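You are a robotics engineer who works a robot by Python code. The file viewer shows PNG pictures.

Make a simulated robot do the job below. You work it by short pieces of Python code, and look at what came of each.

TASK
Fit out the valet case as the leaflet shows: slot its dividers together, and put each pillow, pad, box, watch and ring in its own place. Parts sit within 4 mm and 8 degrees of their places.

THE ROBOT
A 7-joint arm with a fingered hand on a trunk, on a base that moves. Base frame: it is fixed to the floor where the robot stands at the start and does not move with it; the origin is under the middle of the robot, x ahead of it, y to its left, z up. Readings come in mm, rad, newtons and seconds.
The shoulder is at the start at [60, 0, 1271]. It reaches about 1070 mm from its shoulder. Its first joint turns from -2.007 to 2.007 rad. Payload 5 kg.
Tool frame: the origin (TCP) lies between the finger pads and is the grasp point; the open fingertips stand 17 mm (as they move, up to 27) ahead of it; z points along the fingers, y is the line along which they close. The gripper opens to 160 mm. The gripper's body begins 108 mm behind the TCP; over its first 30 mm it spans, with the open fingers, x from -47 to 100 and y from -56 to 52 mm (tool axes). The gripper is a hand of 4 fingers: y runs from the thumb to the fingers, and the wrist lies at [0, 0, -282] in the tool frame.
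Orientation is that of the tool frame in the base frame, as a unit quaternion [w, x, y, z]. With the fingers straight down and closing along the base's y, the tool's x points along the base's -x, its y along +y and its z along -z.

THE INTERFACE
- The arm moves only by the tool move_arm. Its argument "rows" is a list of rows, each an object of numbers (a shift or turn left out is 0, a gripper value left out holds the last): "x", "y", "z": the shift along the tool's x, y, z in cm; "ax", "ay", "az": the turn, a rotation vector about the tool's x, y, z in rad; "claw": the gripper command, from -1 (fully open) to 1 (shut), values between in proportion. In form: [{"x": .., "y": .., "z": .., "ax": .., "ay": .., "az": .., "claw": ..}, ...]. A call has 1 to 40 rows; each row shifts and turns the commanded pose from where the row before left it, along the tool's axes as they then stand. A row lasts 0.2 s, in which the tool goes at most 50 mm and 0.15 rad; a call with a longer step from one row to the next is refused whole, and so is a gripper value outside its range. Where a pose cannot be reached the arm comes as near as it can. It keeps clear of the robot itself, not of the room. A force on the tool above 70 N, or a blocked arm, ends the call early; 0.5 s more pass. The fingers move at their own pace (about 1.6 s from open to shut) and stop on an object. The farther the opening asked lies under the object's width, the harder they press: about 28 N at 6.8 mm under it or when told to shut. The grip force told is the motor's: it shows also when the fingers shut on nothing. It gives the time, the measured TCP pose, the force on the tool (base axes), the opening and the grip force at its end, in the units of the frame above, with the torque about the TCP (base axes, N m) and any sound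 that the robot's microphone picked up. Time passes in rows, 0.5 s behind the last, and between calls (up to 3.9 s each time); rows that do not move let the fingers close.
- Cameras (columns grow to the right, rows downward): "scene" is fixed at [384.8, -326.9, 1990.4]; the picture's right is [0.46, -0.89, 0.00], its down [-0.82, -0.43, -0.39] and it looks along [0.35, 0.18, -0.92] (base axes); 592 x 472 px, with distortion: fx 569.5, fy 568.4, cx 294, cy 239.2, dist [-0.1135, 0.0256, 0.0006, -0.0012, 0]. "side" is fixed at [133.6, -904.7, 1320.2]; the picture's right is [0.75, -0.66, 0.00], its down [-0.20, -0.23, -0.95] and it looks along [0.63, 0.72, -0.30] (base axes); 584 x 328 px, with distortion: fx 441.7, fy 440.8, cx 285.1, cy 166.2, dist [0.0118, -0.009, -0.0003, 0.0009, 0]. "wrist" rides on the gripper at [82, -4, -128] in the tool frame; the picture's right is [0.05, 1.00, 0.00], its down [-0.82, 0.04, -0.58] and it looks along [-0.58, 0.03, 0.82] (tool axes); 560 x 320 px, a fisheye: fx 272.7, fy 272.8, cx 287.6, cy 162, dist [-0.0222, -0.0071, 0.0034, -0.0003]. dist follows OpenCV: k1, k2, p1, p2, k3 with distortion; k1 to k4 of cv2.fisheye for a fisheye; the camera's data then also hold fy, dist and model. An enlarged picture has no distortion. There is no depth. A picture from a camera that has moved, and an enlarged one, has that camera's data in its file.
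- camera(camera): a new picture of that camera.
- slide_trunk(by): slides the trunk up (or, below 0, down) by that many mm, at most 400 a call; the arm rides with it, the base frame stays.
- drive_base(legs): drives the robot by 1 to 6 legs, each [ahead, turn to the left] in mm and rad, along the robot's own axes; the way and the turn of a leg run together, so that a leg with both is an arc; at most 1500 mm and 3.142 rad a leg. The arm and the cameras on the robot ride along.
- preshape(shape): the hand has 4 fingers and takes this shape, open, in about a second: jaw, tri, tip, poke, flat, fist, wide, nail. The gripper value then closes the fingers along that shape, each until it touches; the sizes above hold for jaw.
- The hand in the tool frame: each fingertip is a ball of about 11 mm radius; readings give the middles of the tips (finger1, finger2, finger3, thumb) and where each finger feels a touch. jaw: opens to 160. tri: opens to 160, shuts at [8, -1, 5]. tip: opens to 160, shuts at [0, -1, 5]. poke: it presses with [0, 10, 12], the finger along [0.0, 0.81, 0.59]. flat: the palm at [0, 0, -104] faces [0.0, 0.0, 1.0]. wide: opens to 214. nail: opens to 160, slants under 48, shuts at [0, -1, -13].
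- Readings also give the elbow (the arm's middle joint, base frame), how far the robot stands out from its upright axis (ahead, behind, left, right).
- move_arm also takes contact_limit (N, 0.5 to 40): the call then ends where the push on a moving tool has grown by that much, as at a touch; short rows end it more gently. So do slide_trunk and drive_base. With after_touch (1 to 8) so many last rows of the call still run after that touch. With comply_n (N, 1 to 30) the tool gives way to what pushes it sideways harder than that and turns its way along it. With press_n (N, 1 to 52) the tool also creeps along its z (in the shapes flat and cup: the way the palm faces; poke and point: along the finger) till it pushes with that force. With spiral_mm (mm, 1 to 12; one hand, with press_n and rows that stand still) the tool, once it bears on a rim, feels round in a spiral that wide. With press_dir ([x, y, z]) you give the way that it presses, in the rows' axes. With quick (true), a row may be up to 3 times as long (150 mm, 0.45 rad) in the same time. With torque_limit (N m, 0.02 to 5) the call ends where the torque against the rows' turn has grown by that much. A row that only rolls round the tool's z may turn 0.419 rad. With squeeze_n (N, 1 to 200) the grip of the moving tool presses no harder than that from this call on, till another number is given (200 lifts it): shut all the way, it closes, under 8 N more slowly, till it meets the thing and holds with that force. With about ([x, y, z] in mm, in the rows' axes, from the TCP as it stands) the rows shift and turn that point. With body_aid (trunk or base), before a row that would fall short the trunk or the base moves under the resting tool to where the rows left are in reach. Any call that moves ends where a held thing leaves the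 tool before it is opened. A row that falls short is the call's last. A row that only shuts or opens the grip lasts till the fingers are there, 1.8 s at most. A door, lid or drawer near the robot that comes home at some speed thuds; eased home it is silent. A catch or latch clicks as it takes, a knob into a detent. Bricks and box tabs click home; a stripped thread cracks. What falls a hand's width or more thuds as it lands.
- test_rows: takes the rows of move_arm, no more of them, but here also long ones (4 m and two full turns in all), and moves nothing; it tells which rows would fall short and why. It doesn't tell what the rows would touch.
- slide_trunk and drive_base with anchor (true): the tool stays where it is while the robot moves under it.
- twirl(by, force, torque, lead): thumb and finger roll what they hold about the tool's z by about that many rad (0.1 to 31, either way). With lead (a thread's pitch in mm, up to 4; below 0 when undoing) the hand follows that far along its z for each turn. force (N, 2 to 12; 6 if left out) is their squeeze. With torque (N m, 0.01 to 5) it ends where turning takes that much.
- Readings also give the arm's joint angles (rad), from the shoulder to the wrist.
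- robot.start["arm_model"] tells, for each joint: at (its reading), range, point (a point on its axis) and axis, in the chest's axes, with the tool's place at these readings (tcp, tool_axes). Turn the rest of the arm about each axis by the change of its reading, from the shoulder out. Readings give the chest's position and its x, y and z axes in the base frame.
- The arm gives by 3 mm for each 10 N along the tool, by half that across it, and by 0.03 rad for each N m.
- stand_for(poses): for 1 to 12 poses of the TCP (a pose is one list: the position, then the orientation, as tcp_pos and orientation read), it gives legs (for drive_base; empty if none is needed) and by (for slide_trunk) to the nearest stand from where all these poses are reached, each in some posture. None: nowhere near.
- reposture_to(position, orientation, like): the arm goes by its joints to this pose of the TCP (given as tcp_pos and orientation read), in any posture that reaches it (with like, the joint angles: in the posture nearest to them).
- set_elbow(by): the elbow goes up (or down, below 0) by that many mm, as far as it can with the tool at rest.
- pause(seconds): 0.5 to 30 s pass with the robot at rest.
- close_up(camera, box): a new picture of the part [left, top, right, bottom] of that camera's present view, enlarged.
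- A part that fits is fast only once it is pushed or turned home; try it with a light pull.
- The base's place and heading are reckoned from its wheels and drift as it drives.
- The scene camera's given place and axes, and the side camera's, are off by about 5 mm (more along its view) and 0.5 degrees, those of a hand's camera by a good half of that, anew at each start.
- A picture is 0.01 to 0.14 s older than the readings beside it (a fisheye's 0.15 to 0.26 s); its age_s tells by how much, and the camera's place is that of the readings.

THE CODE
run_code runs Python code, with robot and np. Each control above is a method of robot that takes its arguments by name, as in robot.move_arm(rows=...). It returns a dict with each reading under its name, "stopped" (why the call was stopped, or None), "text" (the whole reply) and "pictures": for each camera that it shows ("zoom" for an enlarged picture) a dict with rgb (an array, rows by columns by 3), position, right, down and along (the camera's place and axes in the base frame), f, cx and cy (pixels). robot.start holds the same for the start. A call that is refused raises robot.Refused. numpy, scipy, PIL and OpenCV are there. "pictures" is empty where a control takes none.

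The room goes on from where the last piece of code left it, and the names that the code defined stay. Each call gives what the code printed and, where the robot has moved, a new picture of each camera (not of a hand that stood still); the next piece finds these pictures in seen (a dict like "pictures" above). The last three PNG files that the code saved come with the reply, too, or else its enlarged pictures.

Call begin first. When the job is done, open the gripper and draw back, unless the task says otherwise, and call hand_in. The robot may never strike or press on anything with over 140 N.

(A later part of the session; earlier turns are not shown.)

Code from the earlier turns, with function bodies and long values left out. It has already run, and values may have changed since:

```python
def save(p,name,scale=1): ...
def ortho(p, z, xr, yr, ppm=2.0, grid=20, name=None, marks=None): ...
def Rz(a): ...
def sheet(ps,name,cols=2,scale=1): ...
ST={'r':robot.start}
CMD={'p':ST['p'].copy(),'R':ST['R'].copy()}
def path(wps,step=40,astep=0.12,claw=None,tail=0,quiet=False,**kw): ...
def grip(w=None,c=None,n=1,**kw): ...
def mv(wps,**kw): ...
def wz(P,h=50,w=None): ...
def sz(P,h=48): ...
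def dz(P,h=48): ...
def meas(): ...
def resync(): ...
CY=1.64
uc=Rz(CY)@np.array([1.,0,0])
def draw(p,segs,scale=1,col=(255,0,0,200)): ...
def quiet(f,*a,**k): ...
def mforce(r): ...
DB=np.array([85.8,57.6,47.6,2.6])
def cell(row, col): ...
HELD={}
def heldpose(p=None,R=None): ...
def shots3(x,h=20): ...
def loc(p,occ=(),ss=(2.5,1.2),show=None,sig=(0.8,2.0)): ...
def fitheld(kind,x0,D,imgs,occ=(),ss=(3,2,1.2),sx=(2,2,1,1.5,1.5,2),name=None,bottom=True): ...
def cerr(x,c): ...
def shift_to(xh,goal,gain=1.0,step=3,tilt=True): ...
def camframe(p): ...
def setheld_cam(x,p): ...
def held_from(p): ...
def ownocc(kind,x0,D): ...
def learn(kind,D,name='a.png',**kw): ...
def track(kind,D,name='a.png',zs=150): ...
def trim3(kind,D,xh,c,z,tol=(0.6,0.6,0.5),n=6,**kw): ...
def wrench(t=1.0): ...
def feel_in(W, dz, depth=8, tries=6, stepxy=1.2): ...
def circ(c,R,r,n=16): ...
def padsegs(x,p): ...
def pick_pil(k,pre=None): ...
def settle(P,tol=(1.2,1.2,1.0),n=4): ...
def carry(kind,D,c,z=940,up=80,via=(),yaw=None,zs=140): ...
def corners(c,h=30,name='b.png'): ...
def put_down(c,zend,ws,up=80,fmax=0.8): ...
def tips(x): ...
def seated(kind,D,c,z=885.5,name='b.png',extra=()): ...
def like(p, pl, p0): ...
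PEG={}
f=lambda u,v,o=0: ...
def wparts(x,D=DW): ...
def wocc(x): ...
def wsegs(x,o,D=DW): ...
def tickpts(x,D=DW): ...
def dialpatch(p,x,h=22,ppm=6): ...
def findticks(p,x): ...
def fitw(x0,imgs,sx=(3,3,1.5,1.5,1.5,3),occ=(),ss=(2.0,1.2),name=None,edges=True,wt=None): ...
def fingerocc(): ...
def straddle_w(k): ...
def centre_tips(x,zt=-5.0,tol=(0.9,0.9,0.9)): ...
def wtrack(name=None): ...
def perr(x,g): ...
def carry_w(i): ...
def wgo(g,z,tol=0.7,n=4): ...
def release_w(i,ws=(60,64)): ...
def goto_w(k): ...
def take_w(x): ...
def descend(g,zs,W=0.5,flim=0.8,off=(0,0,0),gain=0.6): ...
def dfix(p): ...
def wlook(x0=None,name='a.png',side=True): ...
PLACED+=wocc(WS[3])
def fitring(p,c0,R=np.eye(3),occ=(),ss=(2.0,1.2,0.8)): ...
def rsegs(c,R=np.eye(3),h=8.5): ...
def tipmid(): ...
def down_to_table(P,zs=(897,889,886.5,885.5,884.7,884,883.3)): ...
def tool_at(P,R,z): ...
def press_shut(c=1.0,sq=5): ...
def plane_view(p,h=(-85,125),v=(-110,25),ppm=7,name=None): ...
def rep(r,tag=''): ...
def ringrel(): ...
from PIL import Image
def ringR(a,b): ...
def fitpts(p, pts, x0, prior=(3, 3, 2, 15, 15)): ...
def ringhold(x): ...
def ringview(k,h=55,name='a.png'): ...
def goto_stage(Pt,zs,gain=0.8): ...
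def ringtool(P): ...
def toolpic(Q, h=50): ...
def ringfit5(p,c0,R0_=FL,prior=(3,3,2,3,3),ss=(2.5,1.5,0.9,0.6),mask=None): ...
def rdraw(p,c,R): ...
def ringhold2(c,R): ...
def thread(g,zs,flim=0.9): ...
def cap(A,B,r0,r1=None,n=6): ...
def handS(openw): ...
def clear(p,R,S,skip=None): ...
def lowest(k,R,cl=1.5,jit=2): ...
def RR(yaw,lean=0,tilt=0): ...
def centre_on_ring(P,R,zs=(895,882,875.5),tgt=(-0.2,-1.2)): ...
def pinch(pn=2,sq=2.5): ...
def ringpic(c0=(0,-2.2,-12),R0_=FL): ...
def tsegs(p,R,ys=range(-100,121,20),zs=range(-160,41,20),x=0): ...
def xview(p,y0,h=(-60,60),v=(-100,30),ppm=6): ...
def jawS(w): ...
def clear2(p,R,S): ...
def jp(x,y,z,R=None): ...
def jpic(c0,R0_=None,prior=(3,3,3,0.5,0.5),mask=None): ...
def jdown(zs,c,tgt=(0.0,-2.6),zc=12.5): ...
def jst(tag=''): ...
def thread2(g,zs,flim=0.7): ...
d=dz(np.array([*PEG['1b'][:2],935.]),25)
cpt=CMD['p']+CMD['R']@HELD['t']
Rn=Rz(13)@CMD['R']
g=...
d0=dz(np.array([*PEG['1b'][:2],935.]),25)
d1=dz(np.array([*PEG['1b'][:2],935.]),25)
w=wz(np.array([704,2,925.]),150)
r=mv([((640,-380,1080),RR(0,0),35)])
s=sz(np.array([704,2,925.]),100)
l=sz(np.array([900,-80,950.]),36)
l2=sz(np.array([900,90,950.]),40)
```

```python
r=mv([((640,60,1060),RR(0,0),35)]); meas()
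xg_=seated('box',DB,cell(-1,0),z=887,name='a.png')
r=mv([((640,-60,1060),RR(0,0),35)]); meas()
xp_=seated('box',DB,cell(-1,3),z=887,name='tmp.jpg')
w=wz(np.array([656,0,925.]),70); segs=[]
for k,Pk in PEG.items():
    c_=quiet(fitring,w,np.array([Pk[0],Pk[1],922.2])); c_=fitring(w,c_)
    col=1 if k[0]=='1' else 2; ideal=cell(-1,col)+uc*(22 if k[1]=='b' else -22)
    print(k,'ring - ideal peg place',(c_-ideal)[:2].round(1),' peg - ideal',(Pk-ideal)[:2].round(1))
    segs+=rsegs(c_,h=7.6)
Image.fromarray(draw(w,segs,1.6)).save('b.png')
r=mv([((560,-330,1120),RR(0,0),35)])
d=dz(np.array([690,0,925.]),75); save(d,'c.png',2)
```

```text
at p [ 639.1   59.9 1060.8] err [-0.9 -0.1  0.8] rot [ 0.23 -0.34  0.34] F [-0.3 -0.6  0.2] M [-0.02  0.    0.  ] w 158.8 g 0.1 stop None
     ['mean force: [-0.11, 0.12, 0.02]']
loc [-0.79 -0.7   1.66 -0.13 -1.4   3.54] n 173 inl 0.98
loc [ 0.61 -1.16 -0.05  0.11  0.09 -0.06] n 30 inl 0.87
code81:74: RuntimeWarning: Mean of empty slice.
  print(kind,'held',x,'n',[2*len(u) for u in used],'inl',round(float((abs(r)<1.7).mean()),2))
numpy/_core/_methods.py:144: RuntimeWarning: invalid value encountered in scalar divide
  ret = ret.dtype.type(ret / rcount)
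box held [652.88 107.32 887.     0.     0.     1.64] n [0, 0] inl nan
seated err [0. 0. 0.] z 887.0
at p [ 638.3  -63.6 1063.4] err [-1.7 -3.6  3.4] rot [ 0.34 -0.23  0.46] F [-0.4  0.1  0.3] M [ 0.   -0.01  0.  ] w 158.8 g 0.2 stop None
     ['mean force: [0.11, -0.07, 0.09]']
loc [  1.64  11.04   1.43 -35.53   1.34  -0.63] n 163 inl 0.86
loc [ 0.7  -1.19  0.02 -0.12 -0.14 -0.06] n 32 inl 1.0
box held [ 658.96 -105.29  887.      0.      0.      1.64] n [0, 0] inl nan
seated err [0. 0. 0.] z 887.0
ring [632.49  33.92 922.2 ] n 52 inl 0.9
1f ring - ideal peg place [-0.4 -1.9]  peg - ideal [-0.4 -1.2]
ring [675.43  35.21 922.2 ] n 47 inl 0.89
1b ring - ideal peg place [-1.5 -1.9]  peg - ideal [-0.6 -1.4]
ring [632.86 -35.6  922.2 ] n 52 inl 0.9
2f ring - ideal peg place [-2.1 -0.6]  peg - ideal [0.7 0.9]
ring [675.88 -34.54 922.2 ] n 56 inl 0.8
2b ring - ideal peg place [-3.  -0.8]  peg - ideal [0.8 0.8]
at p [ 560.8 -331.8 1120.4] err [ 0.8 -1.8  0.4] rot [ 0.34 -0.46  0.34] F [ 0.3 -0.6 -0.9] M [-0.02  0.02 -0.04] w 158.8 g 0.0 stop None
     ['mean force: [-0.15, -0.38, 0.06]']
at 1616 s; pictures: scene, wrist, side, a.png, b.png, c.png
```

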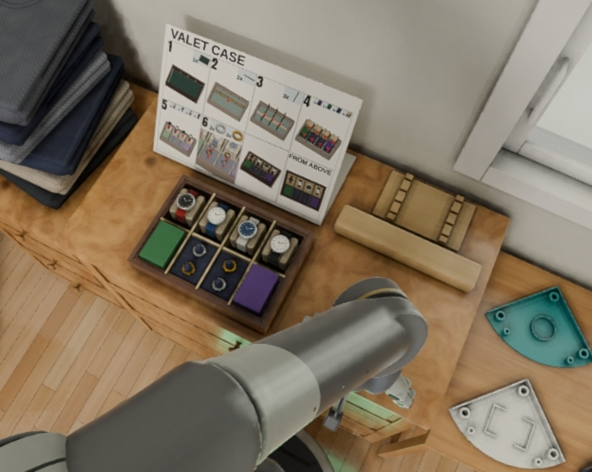

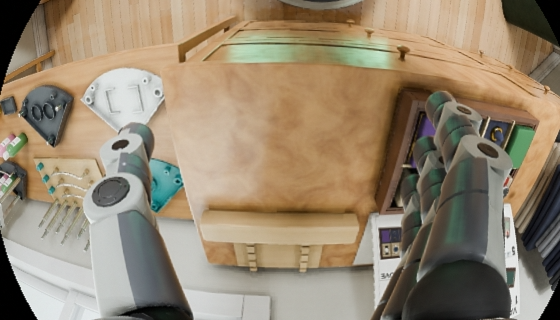

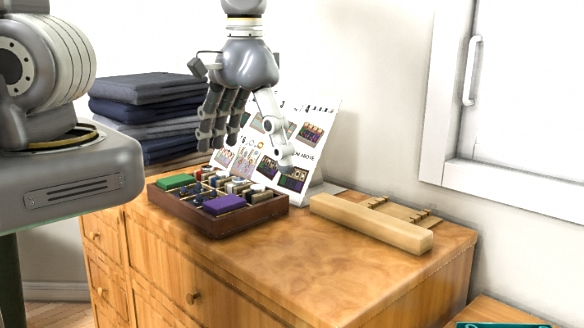

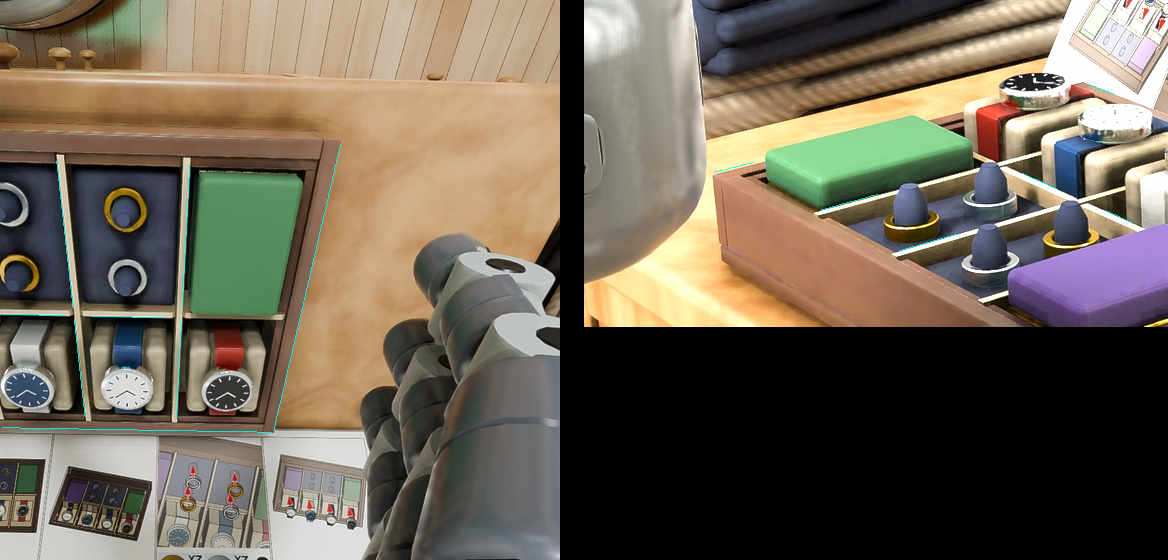

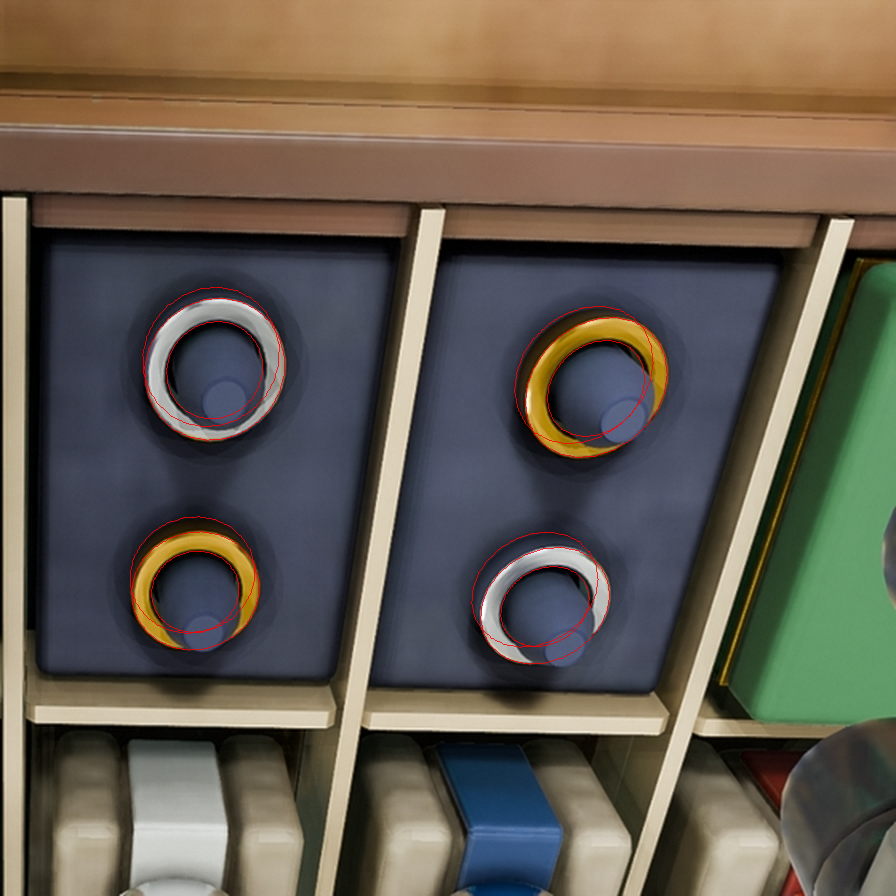

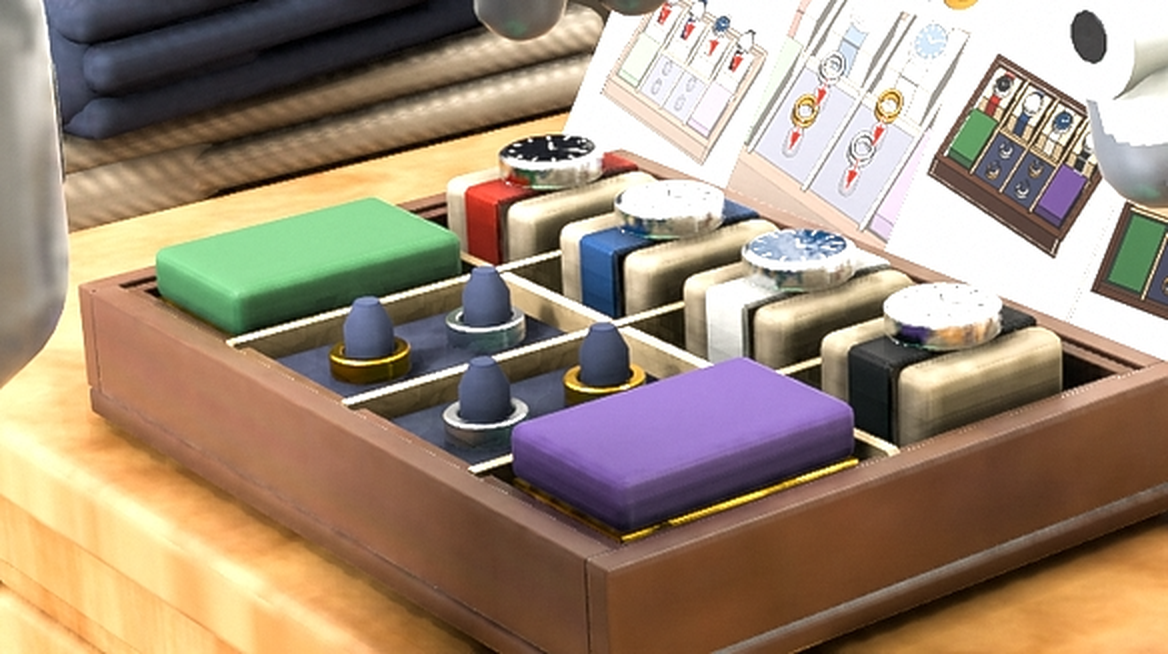

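```python
keep=list(PLACED)
for nm,col,idx in(('green',0,6),('purple',3,7)):
    PLACED[:]=[q for i,q in enumerate(keep) if i!=idx]
    cc_=cell(-1,col); x0=np.array([cc_[0],cc_[1],887,0,0,CY]); own=ownocc('box',x0,DB); Pq=cc_+np.array([0,0,925])
    I=[loc(sz(Pq,60),own,sig=(1.5,0.5)),loc(dz(Pq,55),own,sig=(1.5,0.5))]
    xb=fitheld('box',x0,DB,I,[],ss=(3.5,2,1.2),sx=(3,3,1.5,0.7,0.7,3),name='a.png' if col==0 else 'b.png',bottom=False); print(nm,'err',cerr(xb,cc_),'z',xb[2])
PLACED[:]=keep
s=loc(sz(np.array([680,0,922.]),60),[],sig=(1.5,0.5))
for k,Pk in PEG.items():
    col=1 if k[0]=='1' else 2; ideal=cell(-1,col)+uc*(22 if k[1]=='b' else -22); ideal[2]=922.2
    c_=quiet(fitring,s,quiet(fitring,s,ideal)); print(k,(c_-ideal)[:2].round(1))
print(robot.pause(seconds=1)['text'])
```

```text
loc [-2.21 -3.62  8.34  0.08 -0.07  0.29] n 107 inl 1.0
loc [ 0.58 -1.21 -0.05  0.12  0.08 -0.07] n 30 inl 0.87
box held [651.42 107.49 887.72  -0.66  -0.36   0.82] n [52, 40] inl 0.95
green err [-1.45  0.21 -0.82] z 887.7192322883727
loc [ 1.94  1.47 -7.68  0.1  -0.13 -0.11] n 66 inl 1.0
loc [ 0.65 -1.27  0.05 -0.12 -0.15 -0.06] n 32 inl 1.0
box held [ 659.63 -103.98  887.56   -0.81   -0.5     1.26] n [52, 44] inl 0.92
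purple err [ 0.7   1.29 -0.38] z 887.5579005177002
loc [ 0.3   0.06 -2.22  0.19 -0.2  -0.44] n 145 inl 0.98
1f [ 0.7 -0.1]
1b [ 0.  -0.2]
2f [-0.9  0.6]
2b [-1.5  0.3]
clock: 1617.3
tcp_pos: [560.8, -331.8, 1120.3]
orientation: [0.004, -0.003, 1.0, 0.003]
wrist_force: [-0.1, 0.0, 0.1]
mean force: [0.24, -0.19, -0.02]
moment: [0.02, -0.02, -0.04]
width: 158.8
grasp_force: 0.0
shape: jaw
fingertips: [[29.8, 89.7, 5.8], [0.4, 90.5, 5.9], [-30.3, 91.0, 6.2], [0.5, -92.7, 4.1]]
joint angles: [0.752, -0.147, 0.417, 2.519, -0.136, 0.881, -2.232]
elbow: [284.2, -218.2, 1655.8]
trunk travel left (down, up): [-880.0, 110.0]
robot x, y, heading: [231.6, -242.8, -0.017]
stands out: [398.0, 302.0, 345.0, 345.0]
chest position: [229.7, -240.0, 1272.0]
chest axes: [[0.9999, -0.0143, 0.0], [0.0143, 0.9999, 0.0], [0.0, 0.0, 1.0]]
at 1617 s; pictures: scene, wrist, side, a.png, b.png
```

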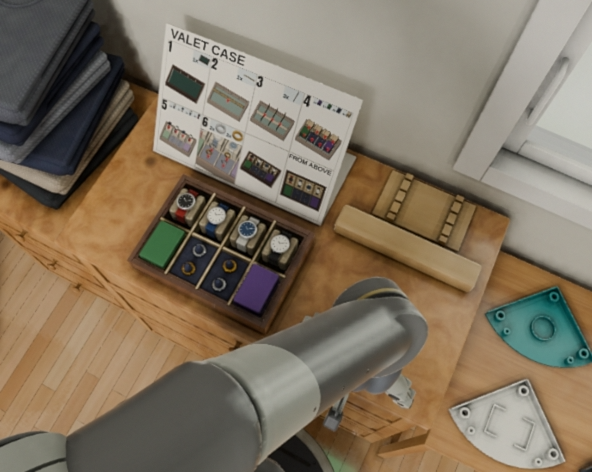

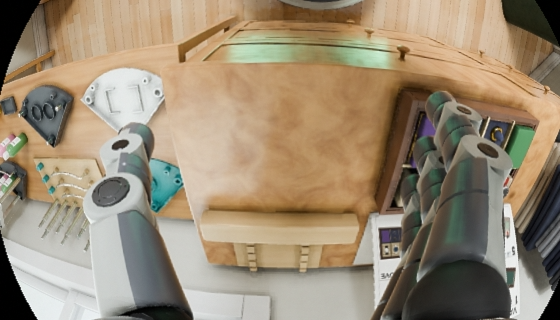

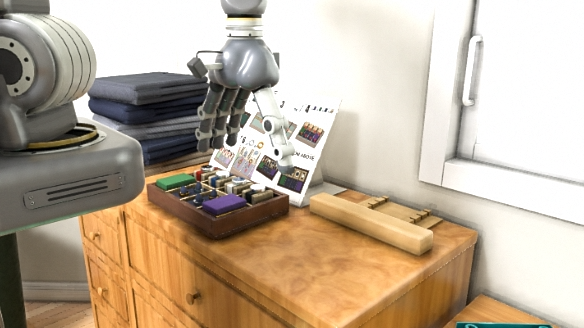

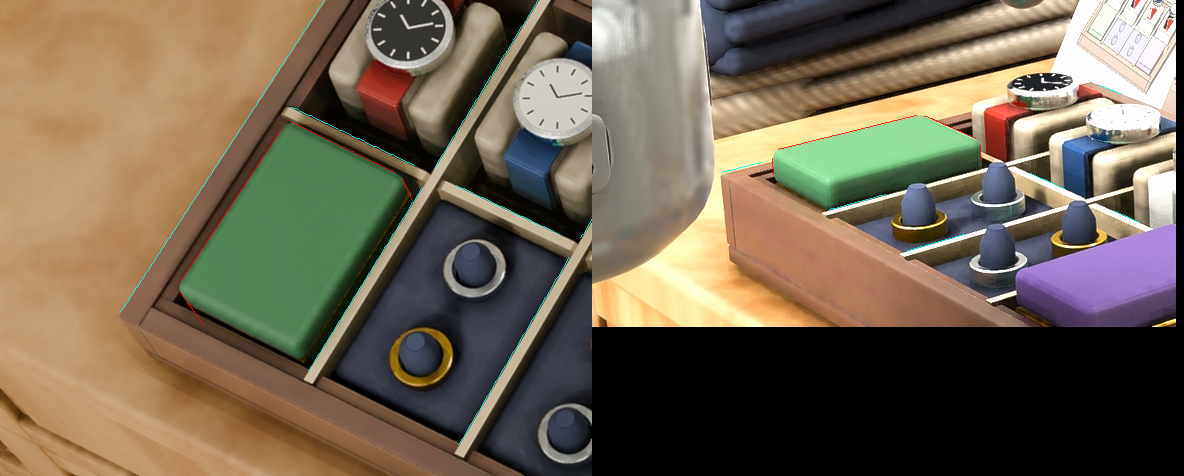

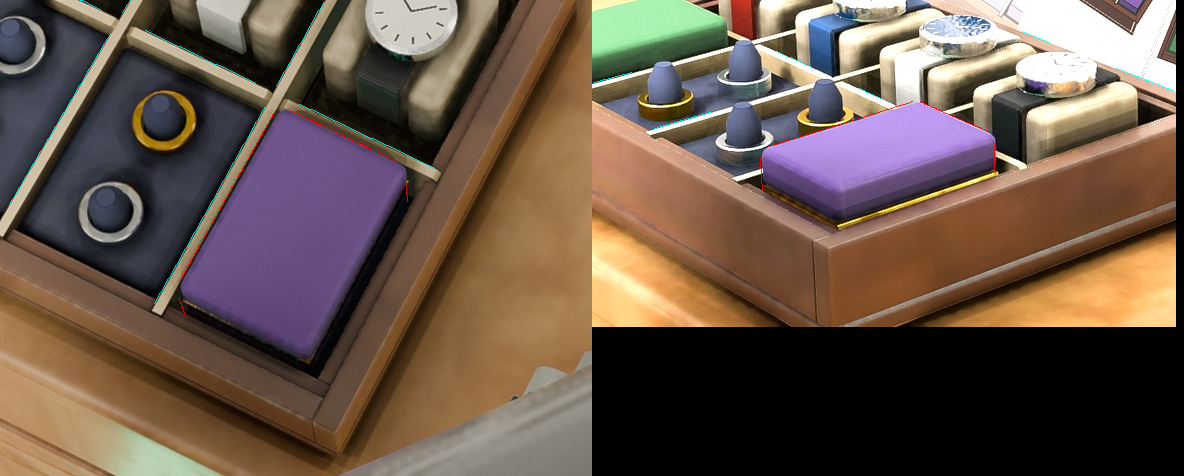

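Request:
hand_in()

```text
Handed in.
```

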